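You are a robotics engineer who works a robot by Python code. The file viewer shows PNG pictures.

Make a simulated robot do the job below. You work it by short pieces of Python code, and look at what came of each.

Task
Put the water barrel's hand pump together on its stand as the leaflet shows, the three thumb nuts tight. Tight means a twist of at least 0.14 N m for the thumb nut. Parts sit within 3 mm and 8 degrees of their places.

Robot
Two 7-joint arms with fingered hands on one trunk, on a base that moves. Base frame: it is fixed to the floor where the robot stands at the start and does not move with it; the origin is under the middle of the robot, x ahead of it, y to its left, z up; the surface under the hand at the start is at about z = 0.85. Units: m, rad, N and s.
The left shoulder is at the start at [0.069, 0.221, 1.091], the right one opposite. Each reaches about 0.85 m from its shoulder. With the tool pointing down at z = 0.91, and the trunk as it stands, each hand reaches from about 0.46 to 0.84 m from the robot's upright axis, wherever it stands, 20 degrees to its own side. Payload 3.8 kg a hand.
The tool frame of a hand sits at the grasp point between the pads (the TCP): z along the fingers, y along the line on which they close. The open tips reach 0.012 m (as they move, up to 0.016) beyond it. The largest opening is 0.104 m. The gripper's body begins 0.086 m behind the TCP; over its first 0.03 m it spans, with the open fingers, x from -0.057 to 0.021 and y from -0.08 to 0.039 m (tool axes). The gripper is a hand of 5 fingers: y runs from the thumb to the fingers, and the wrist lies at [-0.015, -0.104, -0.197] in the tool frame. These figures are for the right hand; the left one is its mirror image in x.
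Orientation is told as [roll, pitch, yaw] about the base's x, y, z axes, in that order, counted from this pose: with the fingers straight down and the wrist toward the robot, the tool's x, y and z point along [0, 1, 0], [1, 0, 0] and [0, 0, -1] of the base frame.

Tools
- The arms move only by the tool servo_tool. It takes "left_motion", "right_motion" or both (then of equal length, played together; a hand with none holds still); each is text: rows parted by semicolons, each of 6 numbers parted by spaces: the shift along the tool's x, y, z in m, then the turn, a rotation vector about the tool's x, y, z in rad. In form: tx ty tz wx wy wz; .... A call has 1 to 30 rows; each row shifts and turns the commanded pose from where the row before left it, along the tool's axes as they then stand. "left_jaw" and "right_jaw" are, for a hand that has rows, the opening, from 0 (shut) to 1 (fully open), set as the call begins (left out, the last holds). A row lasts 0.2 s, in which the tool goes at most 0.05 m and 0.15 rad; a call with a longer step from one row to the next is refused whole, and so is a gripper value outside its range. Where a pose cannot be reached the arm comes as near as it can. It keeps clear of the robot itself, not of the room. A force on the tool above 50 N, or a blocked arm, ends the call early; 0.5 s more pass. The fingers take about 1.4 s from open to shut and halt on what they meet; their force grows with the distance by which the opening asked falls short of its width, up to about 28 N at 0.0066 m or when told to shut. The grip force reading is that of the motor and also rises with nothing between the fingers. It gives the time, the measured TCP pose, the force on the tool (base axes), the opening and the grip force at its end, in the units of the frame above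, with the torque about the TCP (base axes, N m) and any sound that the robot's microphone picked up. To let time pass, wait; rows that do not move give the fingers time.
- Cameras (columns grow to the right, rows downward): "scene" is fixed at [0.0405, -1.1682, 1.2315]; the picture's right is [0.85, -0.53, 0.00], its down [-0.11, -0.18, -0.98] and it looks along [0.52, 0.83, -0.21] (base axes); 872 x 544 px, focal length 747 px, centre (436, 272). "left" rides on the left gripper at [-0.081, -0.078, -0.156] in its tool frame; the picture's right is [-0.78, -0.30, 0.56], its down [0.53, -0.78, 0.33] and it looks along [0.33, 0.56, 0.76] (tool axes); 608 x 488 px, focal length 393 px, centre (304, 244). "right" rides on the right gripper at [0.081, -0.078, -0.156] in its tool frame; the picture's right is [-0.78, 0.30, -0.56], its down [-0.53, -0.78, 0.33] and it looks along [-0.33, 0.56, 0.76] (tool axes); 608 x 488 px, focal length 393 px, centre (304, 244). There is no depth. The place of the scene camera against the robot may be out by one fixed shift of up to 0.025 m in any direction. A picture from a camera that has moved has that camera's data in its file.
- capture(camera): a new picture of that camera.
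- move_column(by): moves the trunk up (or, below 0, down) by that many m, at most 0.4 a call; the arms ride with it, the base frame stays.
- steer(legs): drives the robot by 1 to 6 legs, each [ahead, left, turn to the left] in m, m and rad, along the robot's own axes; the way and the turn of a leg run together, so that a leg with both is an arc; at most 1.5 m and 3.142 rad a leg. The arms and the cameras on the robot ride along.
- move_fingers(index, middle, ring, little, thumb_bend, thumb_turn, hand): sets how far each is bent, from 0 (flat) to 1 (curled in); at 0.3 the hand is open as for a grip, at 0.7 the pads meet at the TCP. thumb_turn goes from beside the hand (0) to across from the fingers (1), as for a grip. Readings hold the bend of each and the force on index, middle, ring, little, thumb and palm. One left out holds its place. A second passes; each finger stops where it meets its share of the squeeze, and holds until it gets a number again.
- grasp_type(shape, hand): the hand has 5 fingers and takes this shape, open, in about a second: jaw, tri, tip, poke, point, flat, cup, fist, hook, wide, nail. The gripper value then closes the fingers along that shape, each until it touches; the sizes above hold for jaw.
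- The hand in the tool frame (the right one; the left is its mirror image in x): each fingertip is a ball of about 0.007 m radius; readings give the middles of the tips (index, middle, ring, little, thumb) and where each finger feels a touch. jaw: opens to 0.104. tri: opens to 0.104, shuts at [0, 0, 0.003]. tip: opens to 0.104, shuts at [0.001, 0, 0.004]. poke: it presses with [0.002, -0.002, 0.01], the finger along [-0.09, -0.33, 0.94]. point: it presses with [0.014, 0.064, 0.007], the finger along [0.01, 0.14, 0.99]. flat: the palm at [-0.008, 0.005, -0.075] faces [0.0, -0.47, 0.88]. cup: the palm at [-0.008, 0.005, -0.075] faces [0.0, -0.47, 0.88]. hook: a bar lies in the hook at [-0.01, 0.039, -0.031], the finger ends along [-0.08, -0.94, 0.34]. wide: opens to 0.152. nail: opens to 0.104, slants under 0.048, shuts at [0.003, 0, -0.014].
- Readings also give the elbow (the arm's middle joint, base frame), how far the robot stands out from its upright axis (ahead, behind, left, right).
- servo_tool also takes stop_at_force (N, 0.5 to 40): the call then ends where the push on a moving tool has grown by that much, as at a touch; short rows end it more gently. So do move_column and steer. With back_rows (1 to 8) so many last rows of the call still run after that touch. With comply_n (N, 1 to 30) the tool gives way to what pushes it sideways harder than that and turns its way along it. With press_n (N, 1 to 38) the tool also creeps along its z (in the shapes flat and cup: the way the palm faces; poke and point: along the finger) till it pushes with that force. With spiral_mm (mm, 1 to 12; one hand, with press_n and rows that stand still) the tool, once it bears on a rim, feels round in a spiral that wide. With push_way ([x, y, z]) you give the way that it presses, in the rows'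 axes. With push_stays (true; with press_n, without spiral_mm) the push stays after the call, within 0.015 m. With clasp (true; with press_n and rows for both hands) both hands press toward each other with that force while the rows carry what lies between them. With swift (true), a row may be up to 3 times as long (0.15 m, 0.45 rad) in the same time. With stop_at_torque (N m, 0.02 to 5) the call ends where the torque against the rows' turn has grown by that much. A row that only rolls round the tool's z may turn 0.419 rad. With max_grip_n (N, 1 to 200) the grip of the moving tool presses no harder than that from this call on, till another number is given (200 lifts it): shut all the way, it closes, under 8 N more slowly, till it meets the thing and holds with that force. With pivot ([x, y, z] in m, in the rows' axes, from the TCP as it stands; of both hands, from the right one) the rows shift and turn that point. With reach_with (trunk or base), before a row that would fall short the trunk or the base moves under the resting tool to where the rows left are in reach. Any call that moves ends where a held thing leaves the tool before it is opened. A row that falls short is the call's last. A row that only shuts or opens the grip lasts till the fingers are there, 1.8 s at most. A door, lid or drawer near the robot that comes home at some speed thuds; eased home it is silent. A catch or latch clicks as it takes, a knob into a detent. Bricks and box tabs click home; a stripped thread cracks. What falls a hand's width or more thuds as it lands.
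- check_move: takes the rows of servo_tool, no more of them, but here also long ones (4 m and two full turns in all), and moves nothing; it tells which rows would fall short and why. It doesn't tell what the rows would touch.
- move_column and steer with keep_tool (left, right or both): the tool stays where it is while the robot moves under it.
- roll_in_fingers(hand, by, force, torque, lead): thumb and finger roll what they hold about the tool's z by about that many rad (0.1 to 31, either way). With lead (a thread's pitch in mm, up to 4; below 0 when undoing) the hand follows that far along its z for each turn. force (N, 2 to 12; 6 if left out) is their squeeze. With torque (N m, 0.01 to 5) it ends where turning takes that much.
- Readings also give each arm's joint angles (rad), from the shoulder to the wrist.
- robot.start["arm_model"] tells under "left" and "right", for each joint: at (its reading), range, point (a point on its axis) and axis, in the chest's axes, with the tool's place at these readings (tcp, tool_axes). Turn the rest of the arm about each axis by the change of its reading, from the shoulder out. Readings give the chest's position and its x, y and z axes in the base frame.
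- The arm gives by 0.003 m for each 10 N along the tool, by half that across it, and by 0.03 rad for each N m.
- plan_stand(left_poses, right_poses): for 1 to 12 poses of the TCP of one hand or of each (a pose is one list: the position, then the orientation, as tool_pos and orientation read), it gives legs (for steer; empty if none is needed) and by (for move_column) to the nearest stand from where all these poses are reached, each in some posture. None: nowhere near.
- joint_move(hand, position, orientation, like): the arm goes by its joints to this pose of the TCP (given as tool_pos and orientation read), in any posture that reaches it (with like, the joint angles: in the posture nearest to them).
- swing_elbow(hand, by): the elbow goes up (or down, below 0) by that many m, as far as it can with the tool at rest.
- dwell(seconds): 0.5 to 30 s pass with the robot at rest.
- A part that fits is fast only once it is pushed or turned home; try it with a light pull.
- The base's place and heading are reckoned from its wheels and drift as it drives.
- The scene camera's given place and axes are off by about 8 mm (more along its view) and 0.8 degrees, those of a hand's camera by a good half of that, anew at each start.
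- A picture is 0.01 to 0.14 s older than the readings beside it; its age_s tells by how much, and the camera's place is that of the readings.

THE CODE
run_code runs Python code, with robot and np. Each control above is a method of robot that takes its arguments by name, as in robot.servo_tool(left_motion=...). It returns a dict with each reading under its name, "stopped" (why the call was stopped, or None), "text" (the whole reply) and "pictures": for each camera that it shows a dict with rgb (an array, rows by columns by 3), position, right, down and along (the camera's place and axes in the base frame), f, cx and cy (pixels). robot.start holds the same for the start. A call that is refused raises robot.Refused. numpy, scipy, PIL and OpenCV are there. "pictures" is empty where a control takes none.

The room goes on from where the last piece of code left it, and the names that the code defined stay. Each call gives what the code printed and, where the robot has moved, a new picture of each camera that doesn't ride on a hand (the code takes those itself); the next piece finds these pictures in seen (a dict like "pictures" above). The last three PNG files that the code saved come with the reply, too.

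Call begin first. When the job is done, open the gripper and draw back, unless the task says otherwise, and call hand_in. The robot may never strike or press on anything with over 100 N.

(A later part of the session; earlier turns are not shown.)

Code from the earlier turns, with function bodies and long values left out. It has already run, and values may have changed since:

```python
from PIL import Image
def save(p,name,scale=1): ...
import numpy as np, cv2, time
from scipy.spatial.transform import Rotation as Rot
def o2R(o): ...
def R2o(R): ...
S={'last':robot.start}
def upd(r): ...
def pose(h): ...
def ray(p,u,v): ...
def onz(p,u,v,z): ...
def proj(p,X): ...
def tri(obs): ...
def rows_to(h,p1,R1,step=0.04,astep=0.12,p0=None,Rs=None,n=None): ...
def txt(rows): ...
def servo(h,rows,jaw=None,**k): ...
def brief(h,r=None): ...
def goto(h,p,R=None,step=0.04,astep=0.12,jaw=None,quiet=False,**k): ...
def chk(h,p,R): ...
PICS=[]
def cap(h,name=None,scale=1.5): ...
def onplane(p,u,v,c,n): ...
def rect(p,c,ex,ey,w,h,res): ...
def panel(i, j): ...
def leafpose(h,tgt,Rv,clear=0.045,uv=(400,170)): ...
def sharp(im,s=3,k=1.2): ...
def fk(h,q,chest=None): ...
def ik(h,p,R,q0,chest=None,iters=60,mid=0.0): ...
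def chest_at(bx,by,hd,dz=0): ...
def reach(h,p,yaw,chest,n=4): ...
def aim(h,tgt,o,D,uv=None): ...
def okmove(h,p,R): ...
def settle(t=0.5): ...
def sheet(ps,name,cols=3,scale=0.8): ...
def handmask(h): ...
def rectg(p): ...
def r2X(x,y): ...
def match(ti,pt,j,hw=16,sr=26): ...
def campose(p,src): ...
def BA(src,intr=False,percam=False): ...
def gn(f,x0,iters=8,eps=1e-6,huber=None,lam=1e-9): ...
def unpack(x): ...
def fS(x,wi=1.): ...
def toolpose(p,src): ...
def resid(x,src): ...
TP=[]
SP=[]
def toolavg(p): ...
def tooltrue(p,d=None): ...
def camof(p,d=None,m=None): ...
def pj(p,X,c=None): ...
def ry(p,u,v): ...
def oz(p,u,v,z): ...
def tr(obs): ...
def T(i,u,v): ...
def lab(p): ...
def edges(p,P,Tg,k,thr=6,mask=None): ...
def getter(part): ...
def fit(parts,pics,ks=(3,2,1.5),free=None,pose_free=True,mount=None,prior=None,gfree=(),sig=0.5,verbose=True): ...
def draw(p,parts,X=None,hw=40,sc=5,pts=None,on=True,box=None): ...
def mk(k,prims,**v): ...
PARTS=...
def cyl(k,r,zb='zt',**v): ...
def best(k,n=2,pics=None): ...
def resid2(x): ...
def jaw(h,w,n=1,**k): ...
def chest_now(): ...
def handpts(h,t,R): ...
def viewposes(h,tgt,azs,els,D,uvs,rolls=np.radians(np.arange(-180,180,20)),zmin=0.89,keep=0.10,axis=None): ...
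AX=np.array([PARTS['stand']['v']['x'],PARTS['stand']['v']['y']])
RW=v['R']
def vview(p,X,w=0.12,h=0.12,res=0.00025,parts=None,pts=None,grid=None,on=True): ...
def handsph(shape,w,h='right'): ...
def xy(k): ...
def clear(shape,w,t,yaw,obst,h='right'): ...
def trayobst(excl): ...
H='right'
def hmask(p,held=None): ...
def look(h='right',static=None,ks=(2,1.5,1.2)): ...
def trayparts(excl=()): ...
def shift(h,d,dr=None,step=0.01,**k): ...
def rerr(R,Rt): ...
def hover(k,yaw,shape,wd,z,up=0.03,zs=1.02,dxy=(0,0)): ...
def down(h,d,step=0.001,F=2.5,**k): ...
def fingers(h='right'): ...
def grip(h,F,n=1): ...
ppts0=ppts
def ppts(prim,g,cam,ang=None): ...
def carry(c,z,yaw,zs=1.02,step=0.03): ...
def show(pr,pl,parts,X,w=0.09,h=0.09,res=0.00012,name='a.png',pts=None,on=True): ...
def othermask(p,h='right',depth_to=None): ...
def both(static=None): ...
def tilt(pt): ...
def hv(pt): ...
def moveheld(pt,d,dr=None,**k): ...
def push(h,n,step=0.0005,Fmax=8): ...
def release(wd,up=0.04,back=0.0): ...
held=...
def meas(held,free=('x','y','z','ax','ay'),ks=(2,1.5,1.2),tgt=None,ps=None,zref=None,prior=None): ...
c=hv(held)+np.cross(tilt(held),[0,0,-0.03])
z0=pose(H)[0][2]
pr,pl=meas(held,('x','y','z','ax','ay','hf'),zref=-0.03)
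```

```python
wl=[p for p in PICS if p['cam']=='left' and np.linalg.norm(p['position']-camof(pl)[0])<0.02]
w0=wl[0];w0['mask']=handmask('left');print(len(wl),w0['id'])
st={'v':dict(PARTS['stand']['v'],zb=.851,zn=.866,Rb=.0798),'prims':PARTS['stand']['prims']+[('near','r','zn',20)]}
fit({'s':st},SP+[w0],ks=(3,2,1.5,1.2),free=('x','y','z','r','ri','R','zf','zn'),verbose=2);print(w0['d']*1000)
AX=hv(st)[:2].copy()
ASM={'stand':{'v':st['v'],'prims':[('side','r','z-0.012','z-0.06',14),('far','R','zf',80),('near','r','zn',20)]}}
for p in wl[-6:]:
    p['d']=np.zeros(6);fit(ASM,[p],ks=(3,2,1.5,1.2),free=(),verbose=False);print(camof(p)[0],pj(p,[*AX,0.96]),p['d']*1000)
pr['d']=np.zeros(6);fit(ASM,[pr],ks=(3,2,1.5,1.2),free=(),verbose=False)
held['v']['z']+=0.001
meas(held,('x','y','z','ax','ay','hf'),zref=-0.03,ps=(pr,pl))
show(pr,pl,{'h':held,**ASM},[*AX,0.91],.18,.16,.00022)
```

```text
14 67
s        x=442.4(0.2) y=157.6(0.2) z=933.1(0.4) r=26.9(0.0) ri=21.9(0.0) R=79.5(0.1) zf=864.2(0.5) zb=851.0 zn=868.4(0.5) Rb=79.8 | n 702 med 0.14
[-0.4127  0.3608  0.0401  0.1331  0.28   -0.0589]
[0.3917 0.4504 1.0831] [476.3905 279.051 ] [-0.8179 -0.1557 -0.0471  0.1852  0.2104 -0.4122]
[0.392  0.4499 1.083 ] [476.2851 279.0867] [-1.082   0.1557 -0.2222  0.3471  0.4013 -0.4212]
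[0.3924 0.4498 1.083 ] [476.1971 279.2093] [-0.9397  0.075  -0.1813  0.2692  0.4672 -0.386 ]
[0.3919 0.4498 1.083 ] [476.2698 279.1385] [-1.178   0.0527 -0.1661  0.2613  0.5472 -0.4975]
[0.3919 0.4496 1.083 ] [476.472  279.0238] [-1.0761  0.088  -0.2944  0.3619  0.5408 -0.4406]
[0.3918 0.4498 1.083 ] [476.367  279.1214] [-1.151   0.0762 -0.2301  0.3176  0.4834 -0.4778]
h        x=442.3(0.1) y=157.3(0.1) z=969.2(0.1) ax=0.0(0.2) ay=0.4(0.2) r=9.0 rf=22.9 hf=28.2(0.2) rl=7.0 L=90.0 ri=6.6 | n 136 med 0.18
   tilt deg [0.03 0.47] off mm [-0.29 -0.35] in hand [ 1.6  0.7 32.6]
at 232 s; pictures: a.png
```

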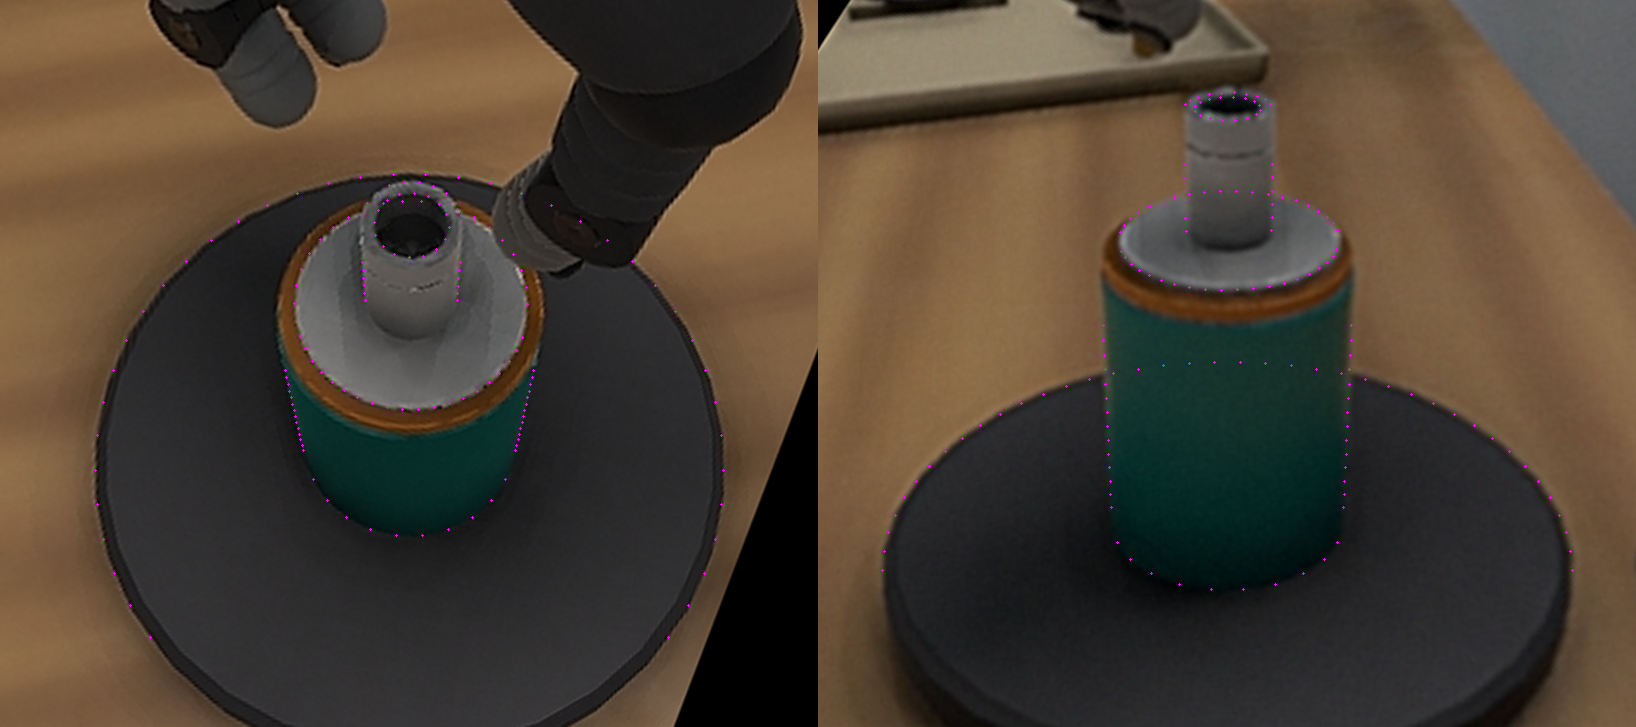

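```python
goto(H,[*AX,1.04],[0,0,0.9],step=0.02,quiet=True)
BP=[]
goto(H,[0.70,-0.10,1.02],[0,0,0.3],quiet=True,jaw=1.0)
for t,o in (([0.735,-0.15,0.975],[0,0,0.3]),([0.76,-0.09,0.975],[0,0,-0.5]),([0.78,-0.20,0.99],[0,0,0.9])):
    print(okmove(H,t,o)[0],clear('tri',0.104,t,o[2],trayobst([])))
    goto(H,t,o,step=0.02,quiet=True);settle();BP.append(look(H,trayparts()))
B0=hv(PARTS['base'])
sheet([draw(p,None,B0,110,4) for p in BP[:2]],'a.png',2,1)
sheet([draw(p,None,B0,110,4) for p in (BP[2],TP[10])],'b.png',2,1)
print([np.round(pj(p,B0)-110) for p in BP+[TP[10]]])
```

```text
True (np.float64(0.0477362476469695), 'bellows')
True (np.float64(0.06899999999999995), 'base')
True (np.float64(0.05107908774084366), 'bellows')
[array([139., 138.]), array([144., 174.]), array([112., 120.]), array([ 65., 181.])]
at 243 s; pictures: scene, a.png, b.png
```

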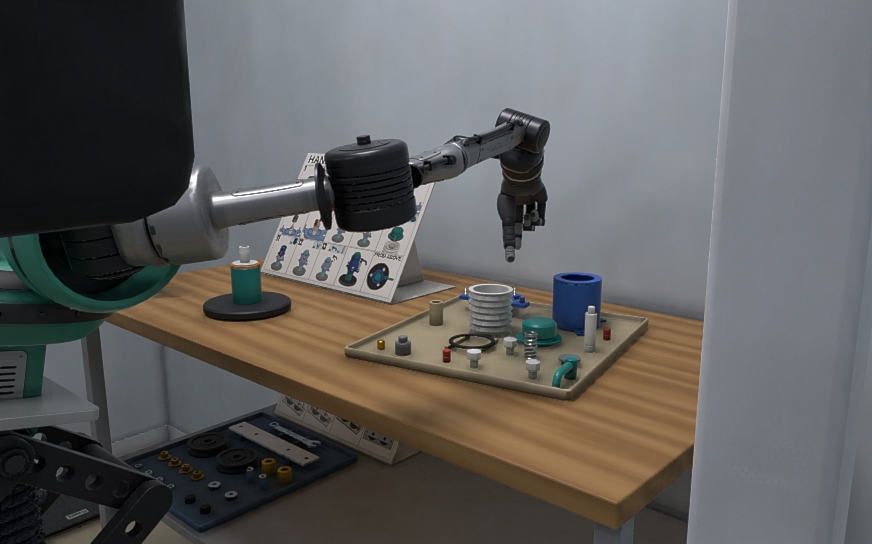

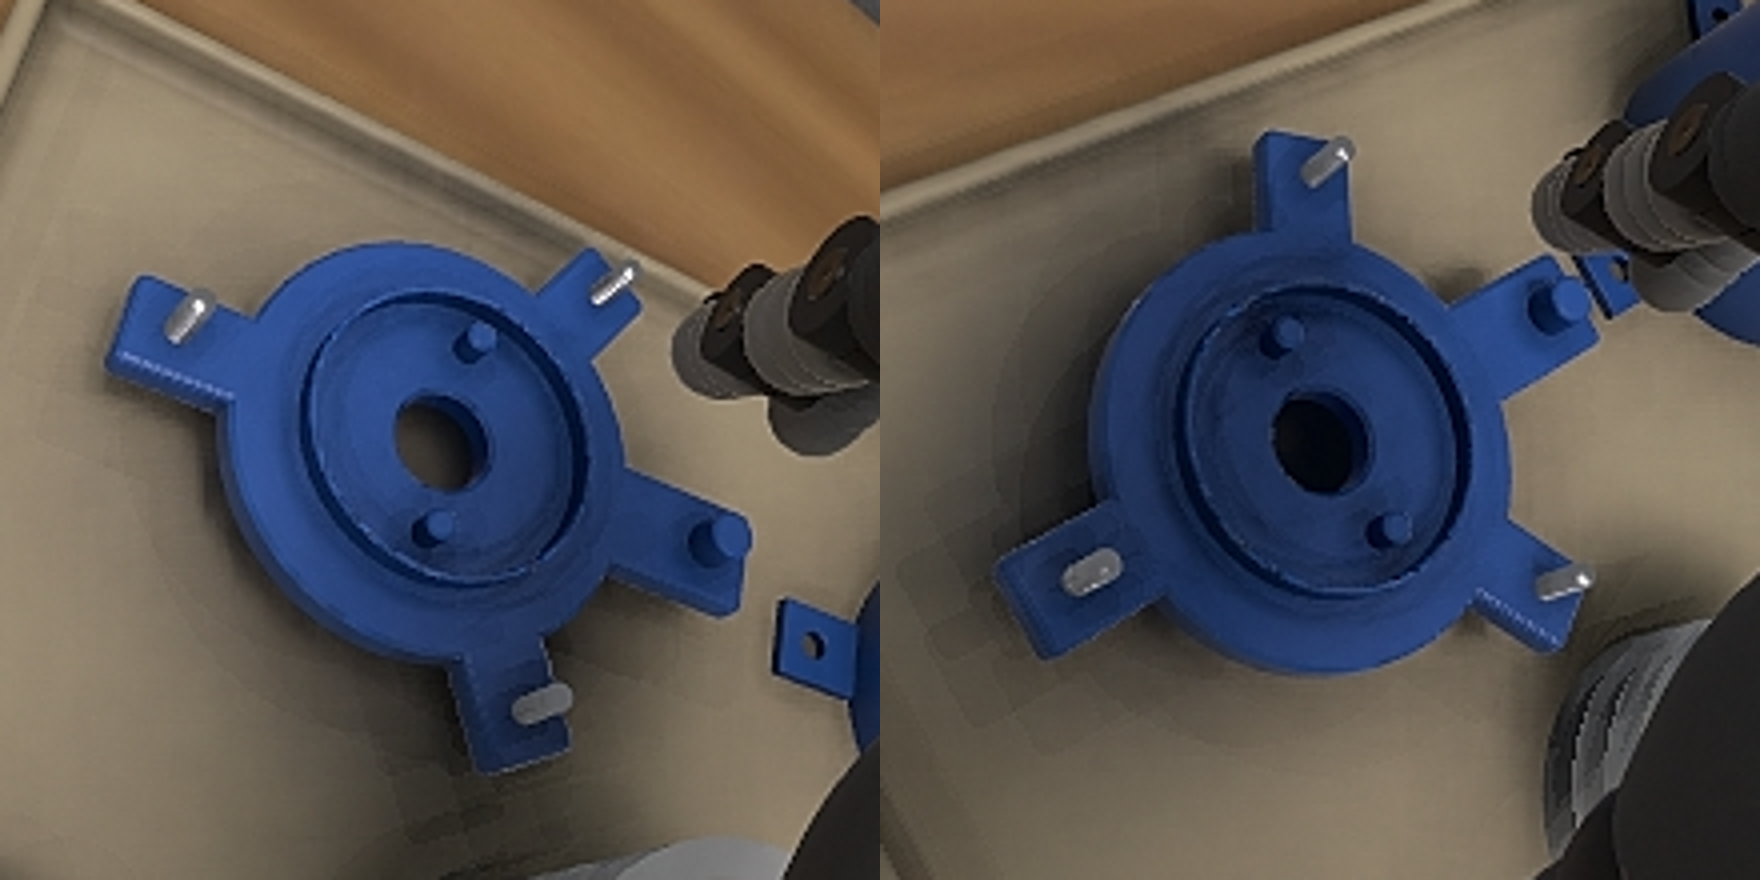

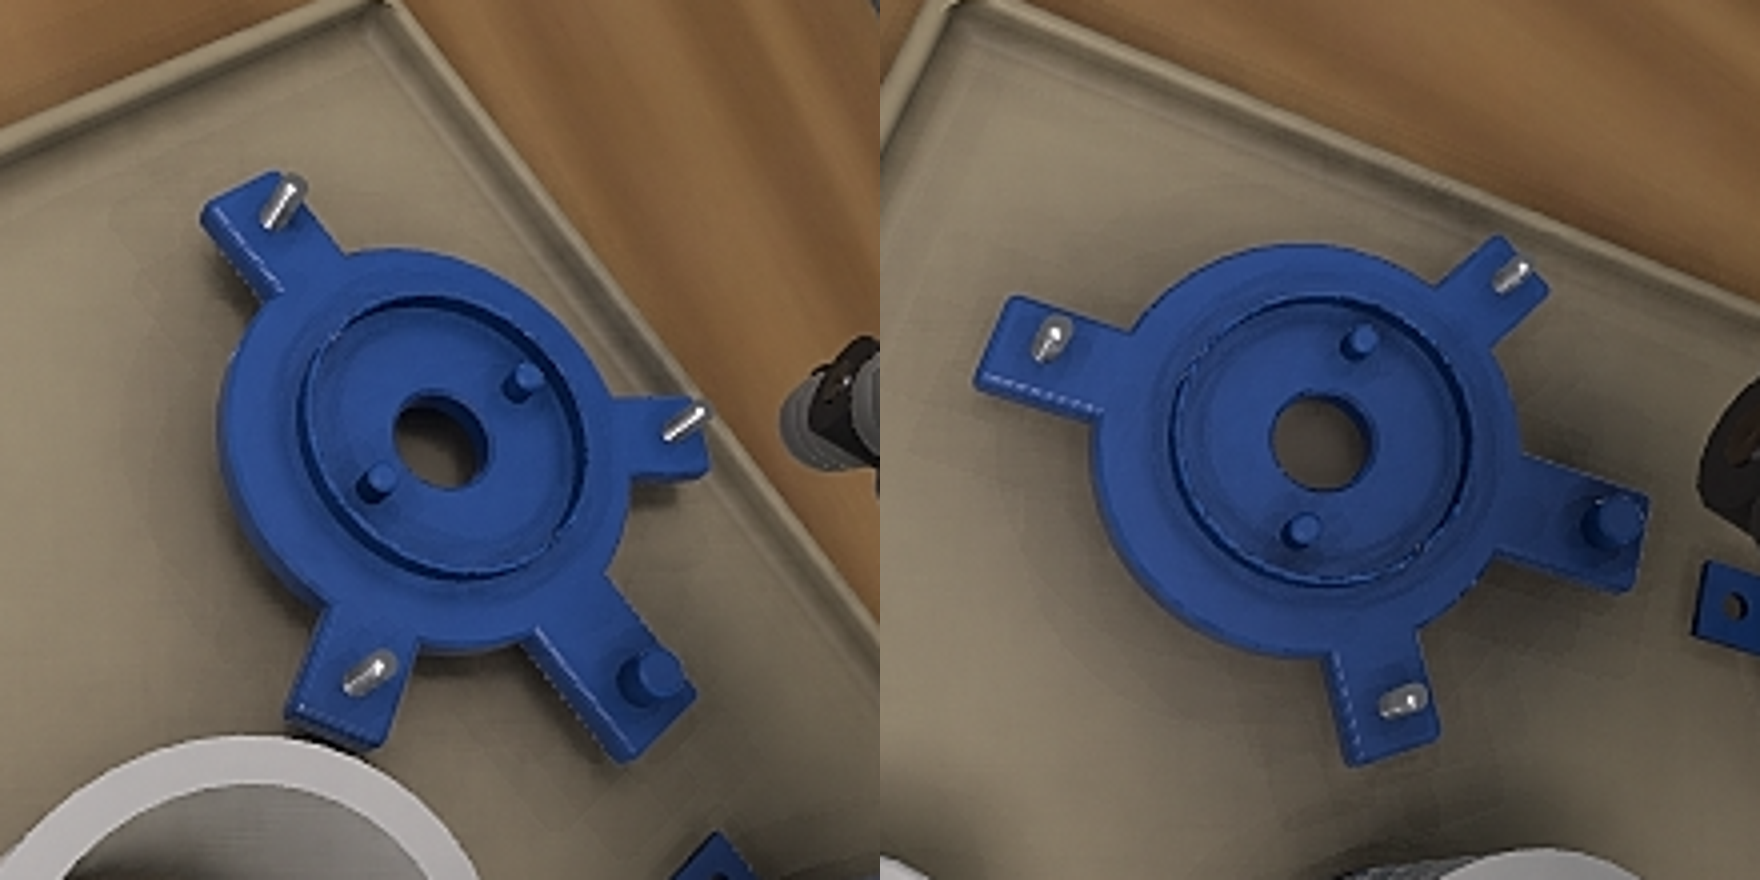

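```python
vs=BP+[TP[10]];of=[(139,138,0),(144,174,880),(112,120,0),(65,181,880)]
F={'Ab':[(178,330),(1078,581),(272,220),(1046,350)],'At':[(202,302),(1106,563),(295,186),(1059,330)],
'Bb':[(599,297),(1311,178),(670,433),(1503,285)],'Bt':[(631,270),(1344,148),(703,412),(1524,265)],
'Cb':[(526,709),(1548,592),(356,684),(1392,706)],'Ct':[(559,700),(1584,578),(384,663),(1415,699)],
'p1':[(482,337),(1290,330),(529,377),(1364,338)],'p2':[(440,522),(1398,525),(382,476),(1307,527)],'out':[(732,535),(1571,299),(661,671),(1620,520)]}
for k,v in F.items():
    X,e=tr([(p,o[0]+(u-o[2]+.5)/4-.5,o[1]+(w+.5)/4-.5) for p,o,(u,w) in zip(vs,of,v)]);d=X-B0
    print(k,'r %.1f az %.1f dz %.1f'%(1000*np.hypot(*d[:2]),np.degrees(np.arctan2(d[1],d[0])),1000*d[2]),e)
# housing lugs
hp=TP[11];HC=hv(PARTS['housing'])
for u,v in((919,290),(1037,377)):
    X=oz(hp,(u-790+.5)/1.3-.5,(v+.5)/1.3-.5,0.859);d=X-HC;print('lug r %.1f az %.1f'%(1000*np.hypot(*d[:2]),np.degrees(np.arctan2(d[1],d[0]))))
```

```text
Ab r 51.9 az 118.7 dz 1.2 [0.3 0.  0.1 0.1]
At r 51.8 az 118.6 dz 13.8 [0.2 0.4 0.3 0.4]
Bb r 51.7 az -1.8 dz 1.0 [0.3 0.4 0.2 0.3]
Bt r 52.0 az -1.7 dz 13.6 [0.3 0.5 0.3 0.5]
Cb r 52.4 az -121.7 dz 2.2 [0.8 0.7 0.5 0.1]
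Ct r 52.4 az -121.5 dz 14.1 [0.4 0.4 0.7 0.3]
p1 r 19.6 az 28.2 dz 8.2 [0.1 0.6 0.2 0.3]
p2 r 19.5 az -151.6 dz 8.4 [0.2 0.4 0.4 0.2]
out r 60.2 az -61.5 dz 10.1 [0.2 0.1 0.3 0.2]
lug r 51.8 az 119.6
lug r 52.7 az -122.2
at 243 s; pictures: none, as the robot has not moved
```

```python
def chkpath(h,wps):
    p0,Rs=pose(h);rows=[]
    for p_,o in wps:
        R=o2R(o) if np.shape(o)==(3,) else o
        rows+=rows_to(h,p_,R,0.25,0.5,p0,Rs);p0,Rs=np.array(p_,float),R
    tx=robot.check_move(**{h+'_motion':txt(rows)})['text']
    return tx.split('\n')[0][:330]
rad=np.radians
def pol(r,az): return AX+r*np.array([np.cos(rad(az)),np.sin(rad(az))])
for ps_,r_,z in ((-60,.052,.97),(-45,.052,.97),(-30,.02,.96),(-15,.02,.96),(120,.052,.97),(135,.052,.97),(150,.02,.96),(165,.02,.96),(180,.052,.97)):
    c=pol(r_,ps_-90);print('right',ps_,chkpath('right',[([*AX,1.08],[0,0,1.0]),([*c,1.08],[0,0,rad(ps_)]),([*c,z],[0,0,rad(ps_)])]))
for ps_ in(30,50,70,90):
    c=pol(.052,ps_+90);print('left',ps_,chkpath('left',[([.35,.35,1.1],RW),([.35,.3,1.1],[0,0,0]),([*c,1.08],[0,0,rad(ps_)]),([*c,.97],[0,0,rad(ps_)])]))
for ps_ in(-73,-50,107): print('spout',ps_,chkpath('right',[([.7,-.3,1.0],[0,0,0.3]),([*xy('spout'),1.0],[0,0,rad(ps_)]),([*xy('spout'),.88],[0,0,rad(ps_)])]))
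```

```text
right -60 right hand would fall short: row 8 (row 8: the arm would meet the robot's body; short by 0.002 m and 0.07 rad; another posture of the arm reaches the last pose; with reach_with the robot looks for a place from which the rows are in reach)
right -45 every row is in reach
right -30 every row is in reach
right -15 every row is in reach
right 120 every row is in reach
right 135 every row is in reach
right 150 every row is in reach
right 165 right hand would fall short: row 7 (row 7: joint 2, 6 at its end (1 is at the shoulder); short by 0.001 m and 0.052 rad; another posture of the arm reaches the last pose; with reach_with the robot looks for a place from which the rows are in reach)
right 180 right hand would fall short: row 8, 9 (row 8: joint 2 at its end (1 is at the shoulder); short by 0.012 m and 0.436 rad; no clear posture reaches the last pose from here; it does with the base 0.1 m ahead and 0.0 to the left; it does with the tool turned by [0.524, 0.0, 0.0] rad about the base axes; with reach_with the robot loo
left 30 every row is in reach
left 50 every row is in reach
left 70 every row is in reach
left 90 every row is in reach
spout -73 every row is in reach
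spout -50 every row is in reach
spout 107 right hand would fall short: row 6, 7 (row 6: the arm is stretched; short by 0.02 m and 0.209 rad; the last pose is in reach with the trunk moved by -0.1 m; with reach_with the robot looks for a place from which the rows are in reach)
at 243 s; pictures: scene
```

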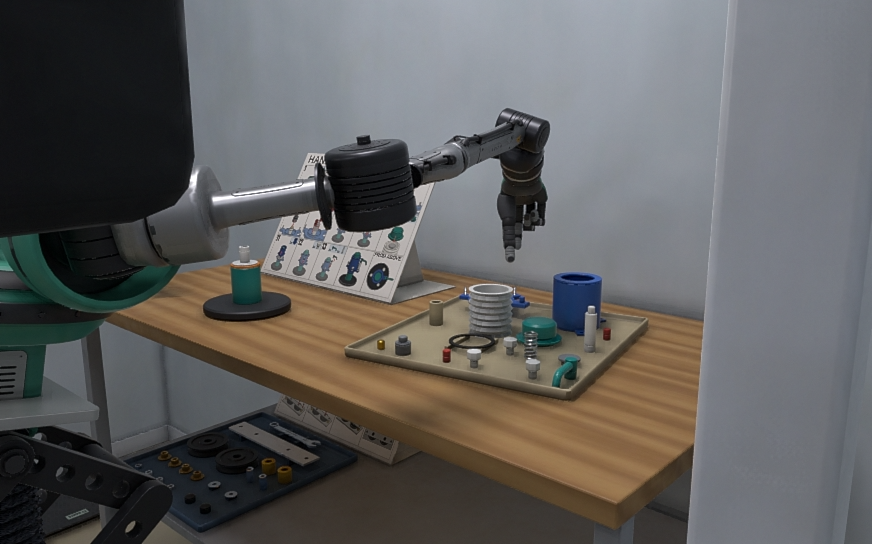

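```python
def ppts1(prim,g,cam):
    kind=prim[0]
    if kind not in('at','arm'): return ppts0(prim,g,cam)
    c=np.array([g('x'),g('y')]);a=g('th')/0.05+rad(prim[1]);u=np.array([np.cos(a),np.sin(a)]);v=np.array([-u[1],u[0]])
    if kind=='at':
        cc=c+u*g(prim[2]);return ppts0(prim[3],lambda n:cc[0] if n=='x' else cc[1] if n=='y' else g(n),cam)
    r0,r1,hw,zt,zb=[g(n) for n in prim[2:7]];P=[];Tg=[]
    for A,B,nrm,n in((c+u*r0+v*hw,c+u*(r1-.002)+v*hw,v,5),(c+u*r0-v*hw,c+u*(r1-.002)-v*hw,-v,5),(c+u*r1-v*(hw-.002),c+u*r1+v*(hw-.002),u,4)):
        z=zb if (cam[:2]-A)@nrm>0 else zt
        for s in np.linspace(0,1,n): P.append([*(A*(1-s)+B*s),z]);Tg.append([*((B-A)/np.linalg.norm(B-A)),0])
    return np.array(P),np.array(Tg)
def ppts(prim,g,cam,ang=None):
    try: ax,ay=g('ax'),g('ay')
    except NameError: return ppts1(prim,g,cam)
    Rt=Rot.from_rotvec([ax/0.05,ay/0.05,0]).as_matrix();c=np.array([g('x'),g('y'),g('z')])
    P,Tg=ppts1(prim,g,c+Rt.T@(cam-c));return c+(P-c)@Rt.T,Tg@Rt.T
bp=[('all','ri','z',20),('far','R','z-0.0005',60),('near','R','z-hd',60),('all','rc','z+hc',40)]
for a_ in(60,180,-60): bp+=[('arm',a_,.045,'Ra','wa','z-0.0005','z-ha'),('at',a_,'Rs',('side','rs','z+0.002','z+0.011',4))]
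bp+=[('arm',0,.045,'Ro','wo','z-0.0005','z-ha')]
base={'v':dict(x=B0[0],y=B0[1],z=B0[2]+.0005,th=rad(-61.6)*.05,ri=.0095,R=.041,hd=.006,rc=.0275,hc=.004,Ra=.062,wa=.0085,ha=.006,Ro=.068,wo=.0095,Rs=.052,rs=.0025),'prims':bp}
vs2=BP+[TP[10],TP[2],TP[4],TP[1]]
fit({'b':base},vs2,ks=(3,2,1.5,1.2),pose_free=False,verbose=2);print(np.degrees(base['v']['th']/.05))
sheet([draw(p,{'b':base},B0,110,4) for p in (BP[0],TP[2])],'a.png',2,1)
```

```text
b        x=803.9(0.0) y=-114.0(0.0) z=881.6(0.1) th=-53.5(0.0) ri=9.5(0.0) R=41.0(0.0) hd=6.0(0.2) rc=28.2(0.0) hc=5.3(0.1) Ra=60.7(0.1) wa=8.8(0.0) ha=6.0(0.2) Ro=70.8(0.1) wo=10.8(0.1) Rs=52.0(0.1) rs=2.4(0.1) | n 1149 med 0.19
-61.355276443289284
at 243 s; pictures: a.png
```

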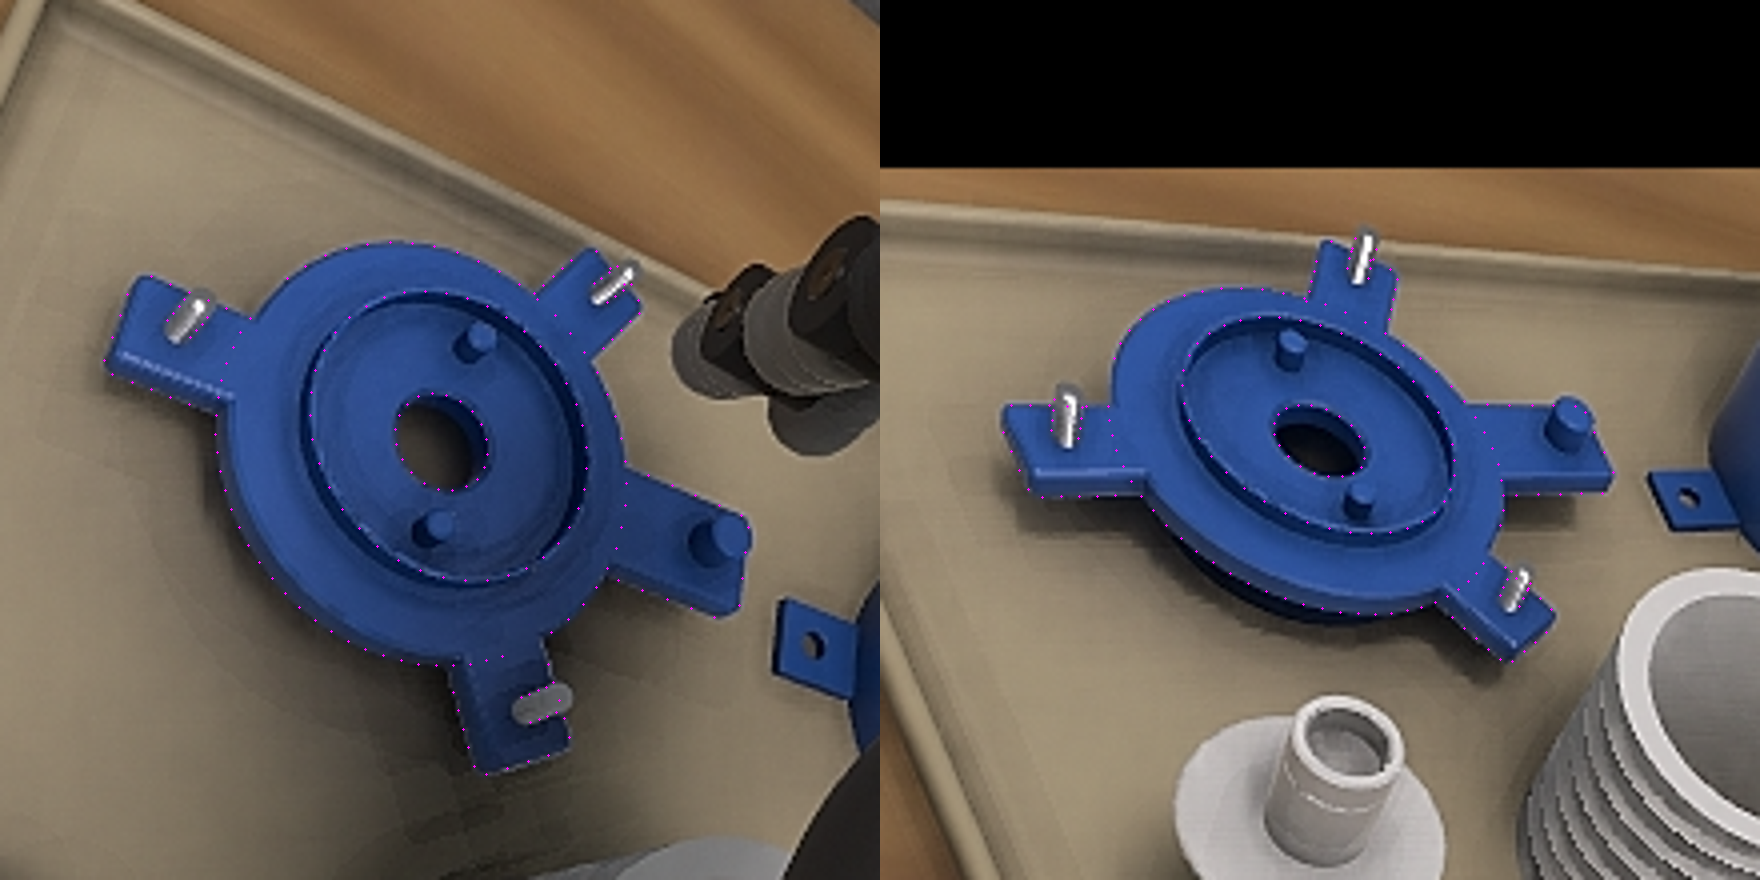

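```python
PARTS['base']=base
p=hover('base',rad(34),'tri',0.098,0.883,up=0.025,zs=0.985)
t,R=tooltrue(p);tips=(t+np.array(S['last']['right_fingertips'])@R.T)[[0,1,4]]
Image.fromarray(draw(p,{'b':base},B0,130,3.5,pts=tips-[0,0,0.025])).save('a.png')
r=down(H,t[2]-0.883,0.002,2.5);settle();brief(H);fingers()
if not r['stopped']:
    grip(H,10)
    p=look(H,trayparts(['base']));Image.fromarray(draw(p,{'b':base},B0,130,3.5)).save('b.png')
```

```text
hover err mm [-1.56  0.3   0.24] mrad [ 1.9  4.3 -3.2] d [ 0.1  0.2  0.1 -0.   0.  -0.3]
hover err mm [ 0.28 -0.01 -0.  ] mrad [-3.4 -3.3 -4.2] d [ 0.3  0.6  0.3  0.1  0.  -0.3]
right t 247.6 p [0.8021, -0.1152, 0.9075] o [0.005, 0.001, 0.598] F [0.0, 0.1, -0.8] T [-0.01, -0.04, 0.01] w 0.0959 g 0.0 stop None
right t 251.1 p [0.8041, -0.1131, 0.8829] o [0.005, 0.001, 0.598] F [0.2, -0.6, -0.3] T [0.0, -0.02, 0.01] w 0.0959 g 0.0 stop None
   tips [[8.1, 54.0, 3.9], [-9.3, 55.7, 4.0], [-0.2, -57.0, 1.7]] ff [0.0, 0.0, 0.0, 0.0, 0.0, 0.0] [('right_touch', [[0.006, 0.0098, 0.0038], [-0.0047, 0.0084, 0.0038], None, None, [0.0005, -0.0079, 0.002]])]
right t 252.9 p [0.8042, -0.1131, 0.8831] o [0.005, -0.001, 0.598] F [1.1, 0.1, -0.4] T [0.03, 0.01, 0.01] w 0.0829 g 10.0 stop None
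   tips [[9.4, 49.0, 5.4], [-8.5, 47.2, 3.9], [1.1, -41.8, 3.9]] ff [1.2, 6.9, 0.1, 0.1, 7.7, 0.0] [('right_touch', [[0.0082, 0.0425, 0.0008], [-0.0072, 0.0425, 0.0035], None, None, [0.0024, -0.0373, 0.0047]])]
at 253 s; pictures: scene, a.png, b.png
```

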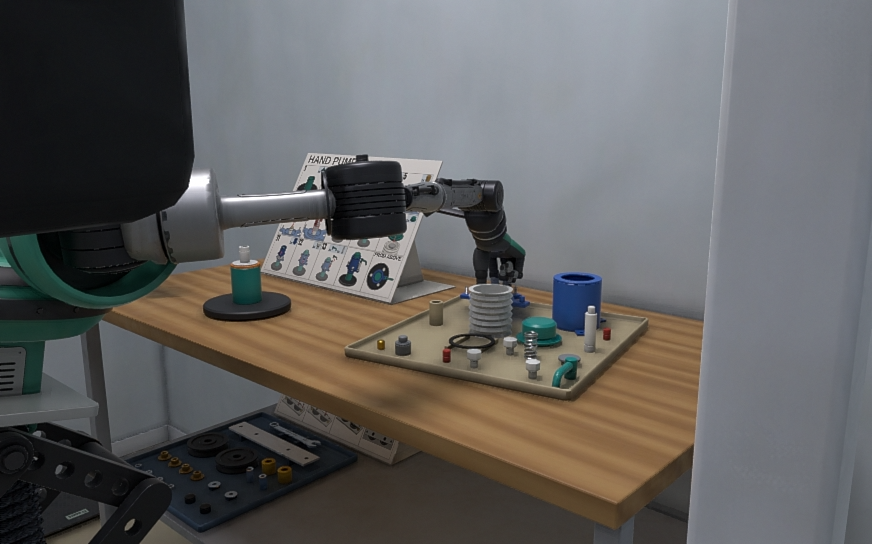

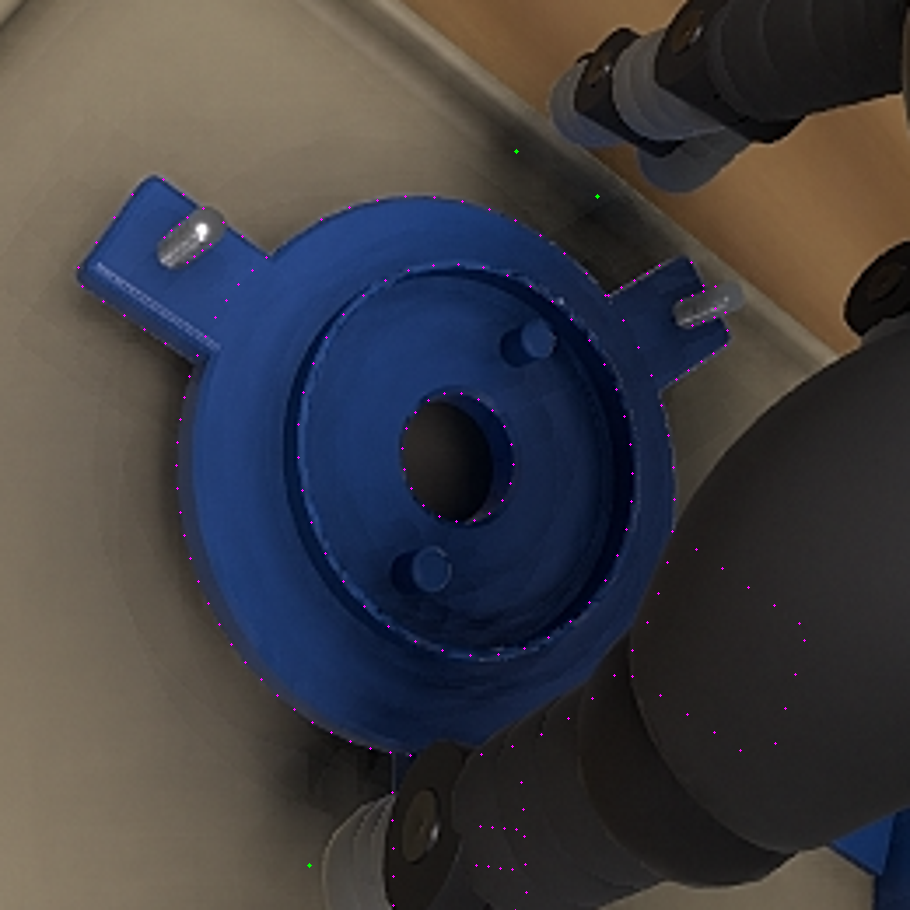

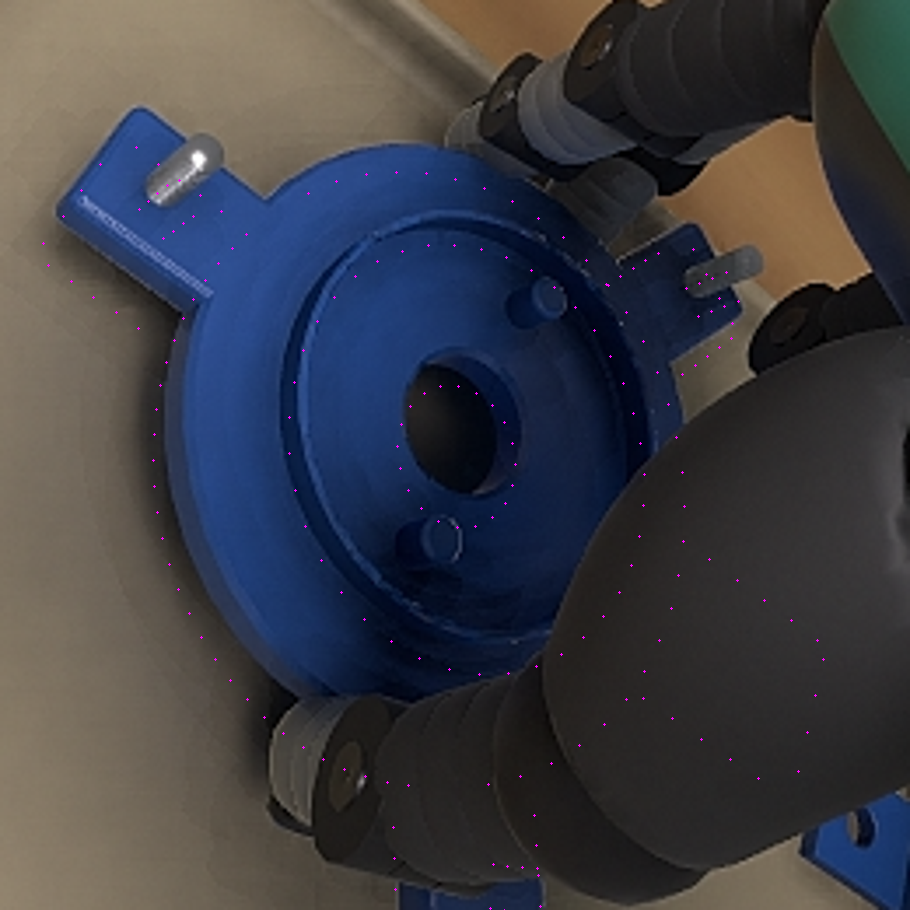

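```python
settle(1.0);fingers()
p=look(H,trayparts(['base']));t,R=tooltrue(p)
held={'v':dict(base['v'],ax=0,ay=0),'prims':bp};held['v']['x']+=.004*R[0,1];held['v']['y']+=.004*R[1,1]
fit({'h':held},[p],ks=(4,3,2,1.5),pose_free=False,free=('x','y','z','ax','ay','th'),verbose=2);print(np.degrees(tilt(held)),np.degrees(held['v']['th']/.05),(hv(held)-t)@R*1000)
Image.fromarray(draw(p,{'b':held},B0,130,3.5)).save('b.png')
```

```text
tips [[8.3, 48.3, 6.2], [-9.0, 46.2, 4.1], [0.1, -43.3, 3.8]] ff [2.1, 6.5, 0.1, 0.0, 8.0, 0.0] [('right_touch', [[0.0082, 0.0414, -0.0001], [-0.0072, 0.0419, 0.0039], None, None, [0.0015, -0.0372, 0.0036]])]
h        x=805.5(0.2) y=-112.0(0.0) z=881.8(0.3) th=-54.2(0.1) ri=9.5 R=41.0 hd=6.0 rc=28.2 hc=5.3 Ra=60.7 wa=8.8 ha=6.0 Ro=70.8 wo=10.8 Rs=52.0 rs=2.4 ax=-0.6(0.2) ay=0.3(0.3) | n 94 med 0.22
[-0.7356  0.3112  0.    ] -62.1387330548932 [0.0287 1.9596 1.8161]
at 254 s; pictures: scene, b.png
```

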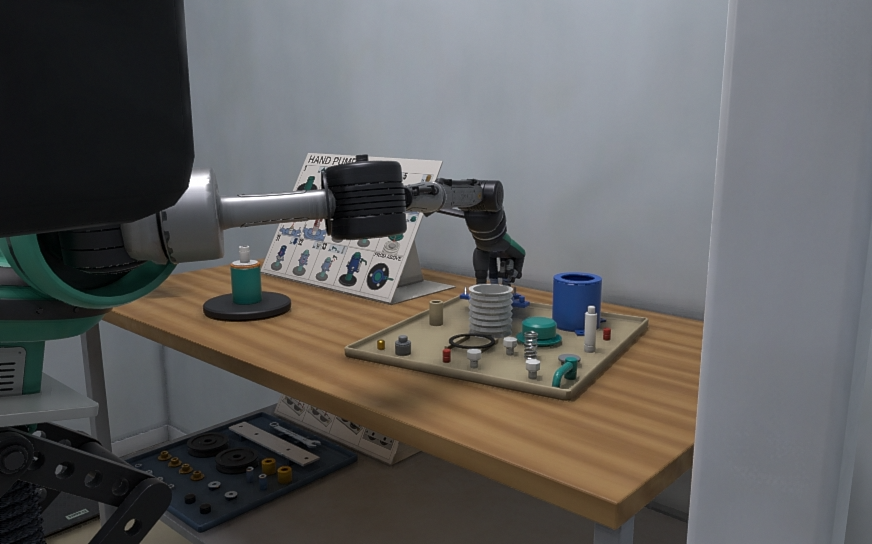

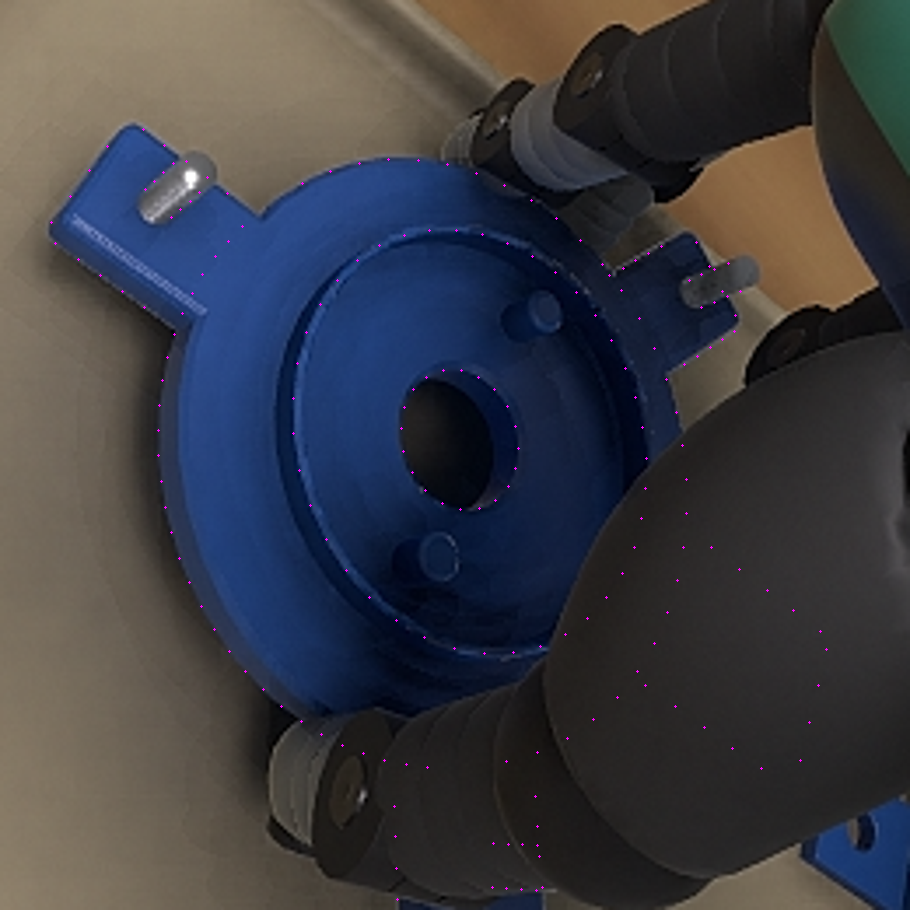

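```python
r=down(H,-0.012,0.002,None);settle(1.5);brief(H);fingers()
def inhand(held,ks=(4,3,2,1.5),free=('x','y','z','ax','ay'),static=None):
    p=look(H,static);t,R=tooltrue(p)
    fit({'h':held},[p],ks=ks,pose_free=False,free=free,verbose=False)
    held['loc']=(hv(held)-t)@R
    print('in hand mm',(held['loc']*1000).round(1),'tilt',np.degrees(tilt(held)[:2]).round(1),'th',np.degrees(held['v'].get('th',0)/.05).round(1));return p
held['v']['z']+=.012
p=inhand(held,free=('x','y','z','ax','ay','th'),static=trayparts(['base']))
Image.fromarray(draw(p,{'b':held},hv(held),130,3.5)).save('b.png')
```

```text
right t 257.0 p [0.8036, -0.1136, 0.8953] o [0.005, 0.001, 0.598] F [-0.4, -0.1, -0.5] T [0.01, 0.0, 0.02] w 0.0777 g 10.1 stop None
   tips [[8.3, 48.6, 4.7], [-9.1, 47.2, 3.6], [-0.1, -42.4, 3.2]] ff [0.7, 6.7, 0.0, 0.0, 7.2, 0.1] [('right_touch', [[0.0082, 0.0418, -0.0001], [-0.007, 0.0433, 0.0047], None, None, [0.0013, -0.0368, 0.0029]])]
in hand mm [-0.3  3.1  1.4] tilt [2.9 2.8] th -57.7
at 257 s; pictures: scene, b.png
```

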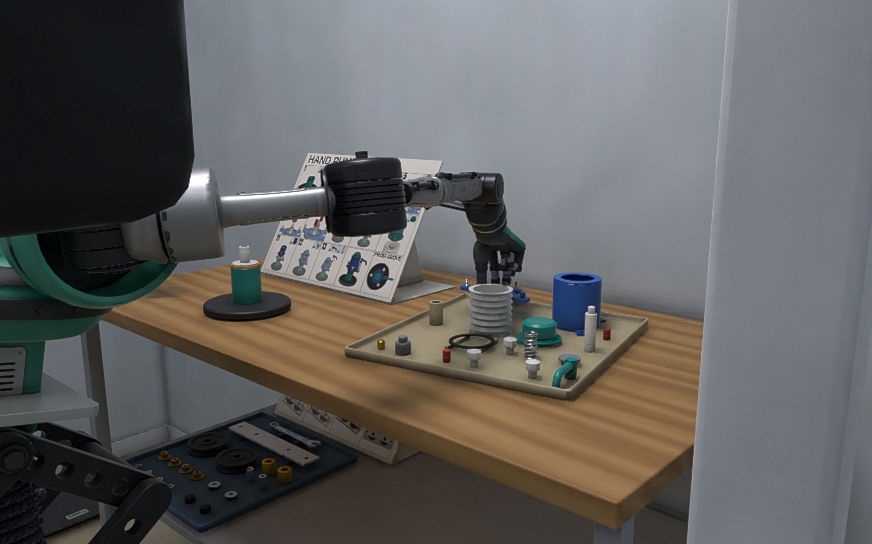

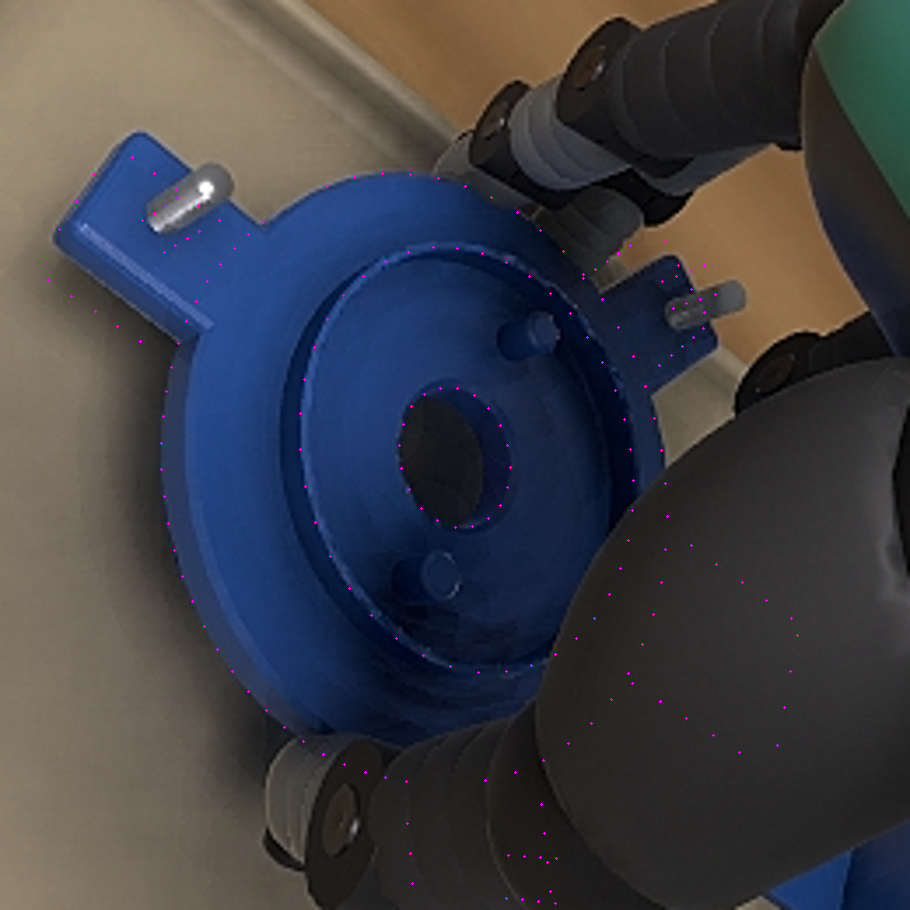

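```python
r=down(H,0.0125,0.0007,2.5);settle();brief(H)
jaw(H,0.094);settle(1.0);fingers()
p=look(H,trayparts(['base']))
fit({'b':base},[p],ks=(5,4,3,2,1.5),pose_free=False,free=('x','y','th'),verbose=2);print(np.degrees(base['v']['th']/.05))
t,R=tooltrue(p);print(t,(hv(base)-t)@R*1000)
Image.fromarray(draw(p,{'b':base},hv(base),130,3.5)).save('b.png')
```

```text
right t 261.6 p [0.8014, -0.114, 0.8831] o [0.005, -0.001, 0.598] F [-0.3, 0.1, 1.1] T [-0.01, 0.0, -0.02] w 0.0776 g 10.4 stop None
   tips [[8.6, 53.6, 3.9], [-8.8, 54.9, 3.2], [-0.3, -54.7, 2.3]] ff [0.0, 0.0, 0.0, 0.0, 0.1, 0.1] [('right_touch', [[0.0075, 0.0419, 0.0005], [-0.008, 0.0417, 0.004], None, None, [0.0007, -0.0371, 0.0033]])]
b        x=804.3(0.0) y=-111.6(0.0) z=881.6 th=-54.0(0.1) ri=9.5 R=41.0 hd=6.0 rc=28.2 hc=5.3 Ra=60.7 wa=8.8 ha=6.0 Ro=70.8 wo=10.8 Rs=52.0 rs=2.4 | n 101 med 0.24
-61.833885225624954
[ 0.8022 -0.1131  0.8829] [0.0591 2.5386 1.3119]
at 264 s; pictures: scene, b.png
```

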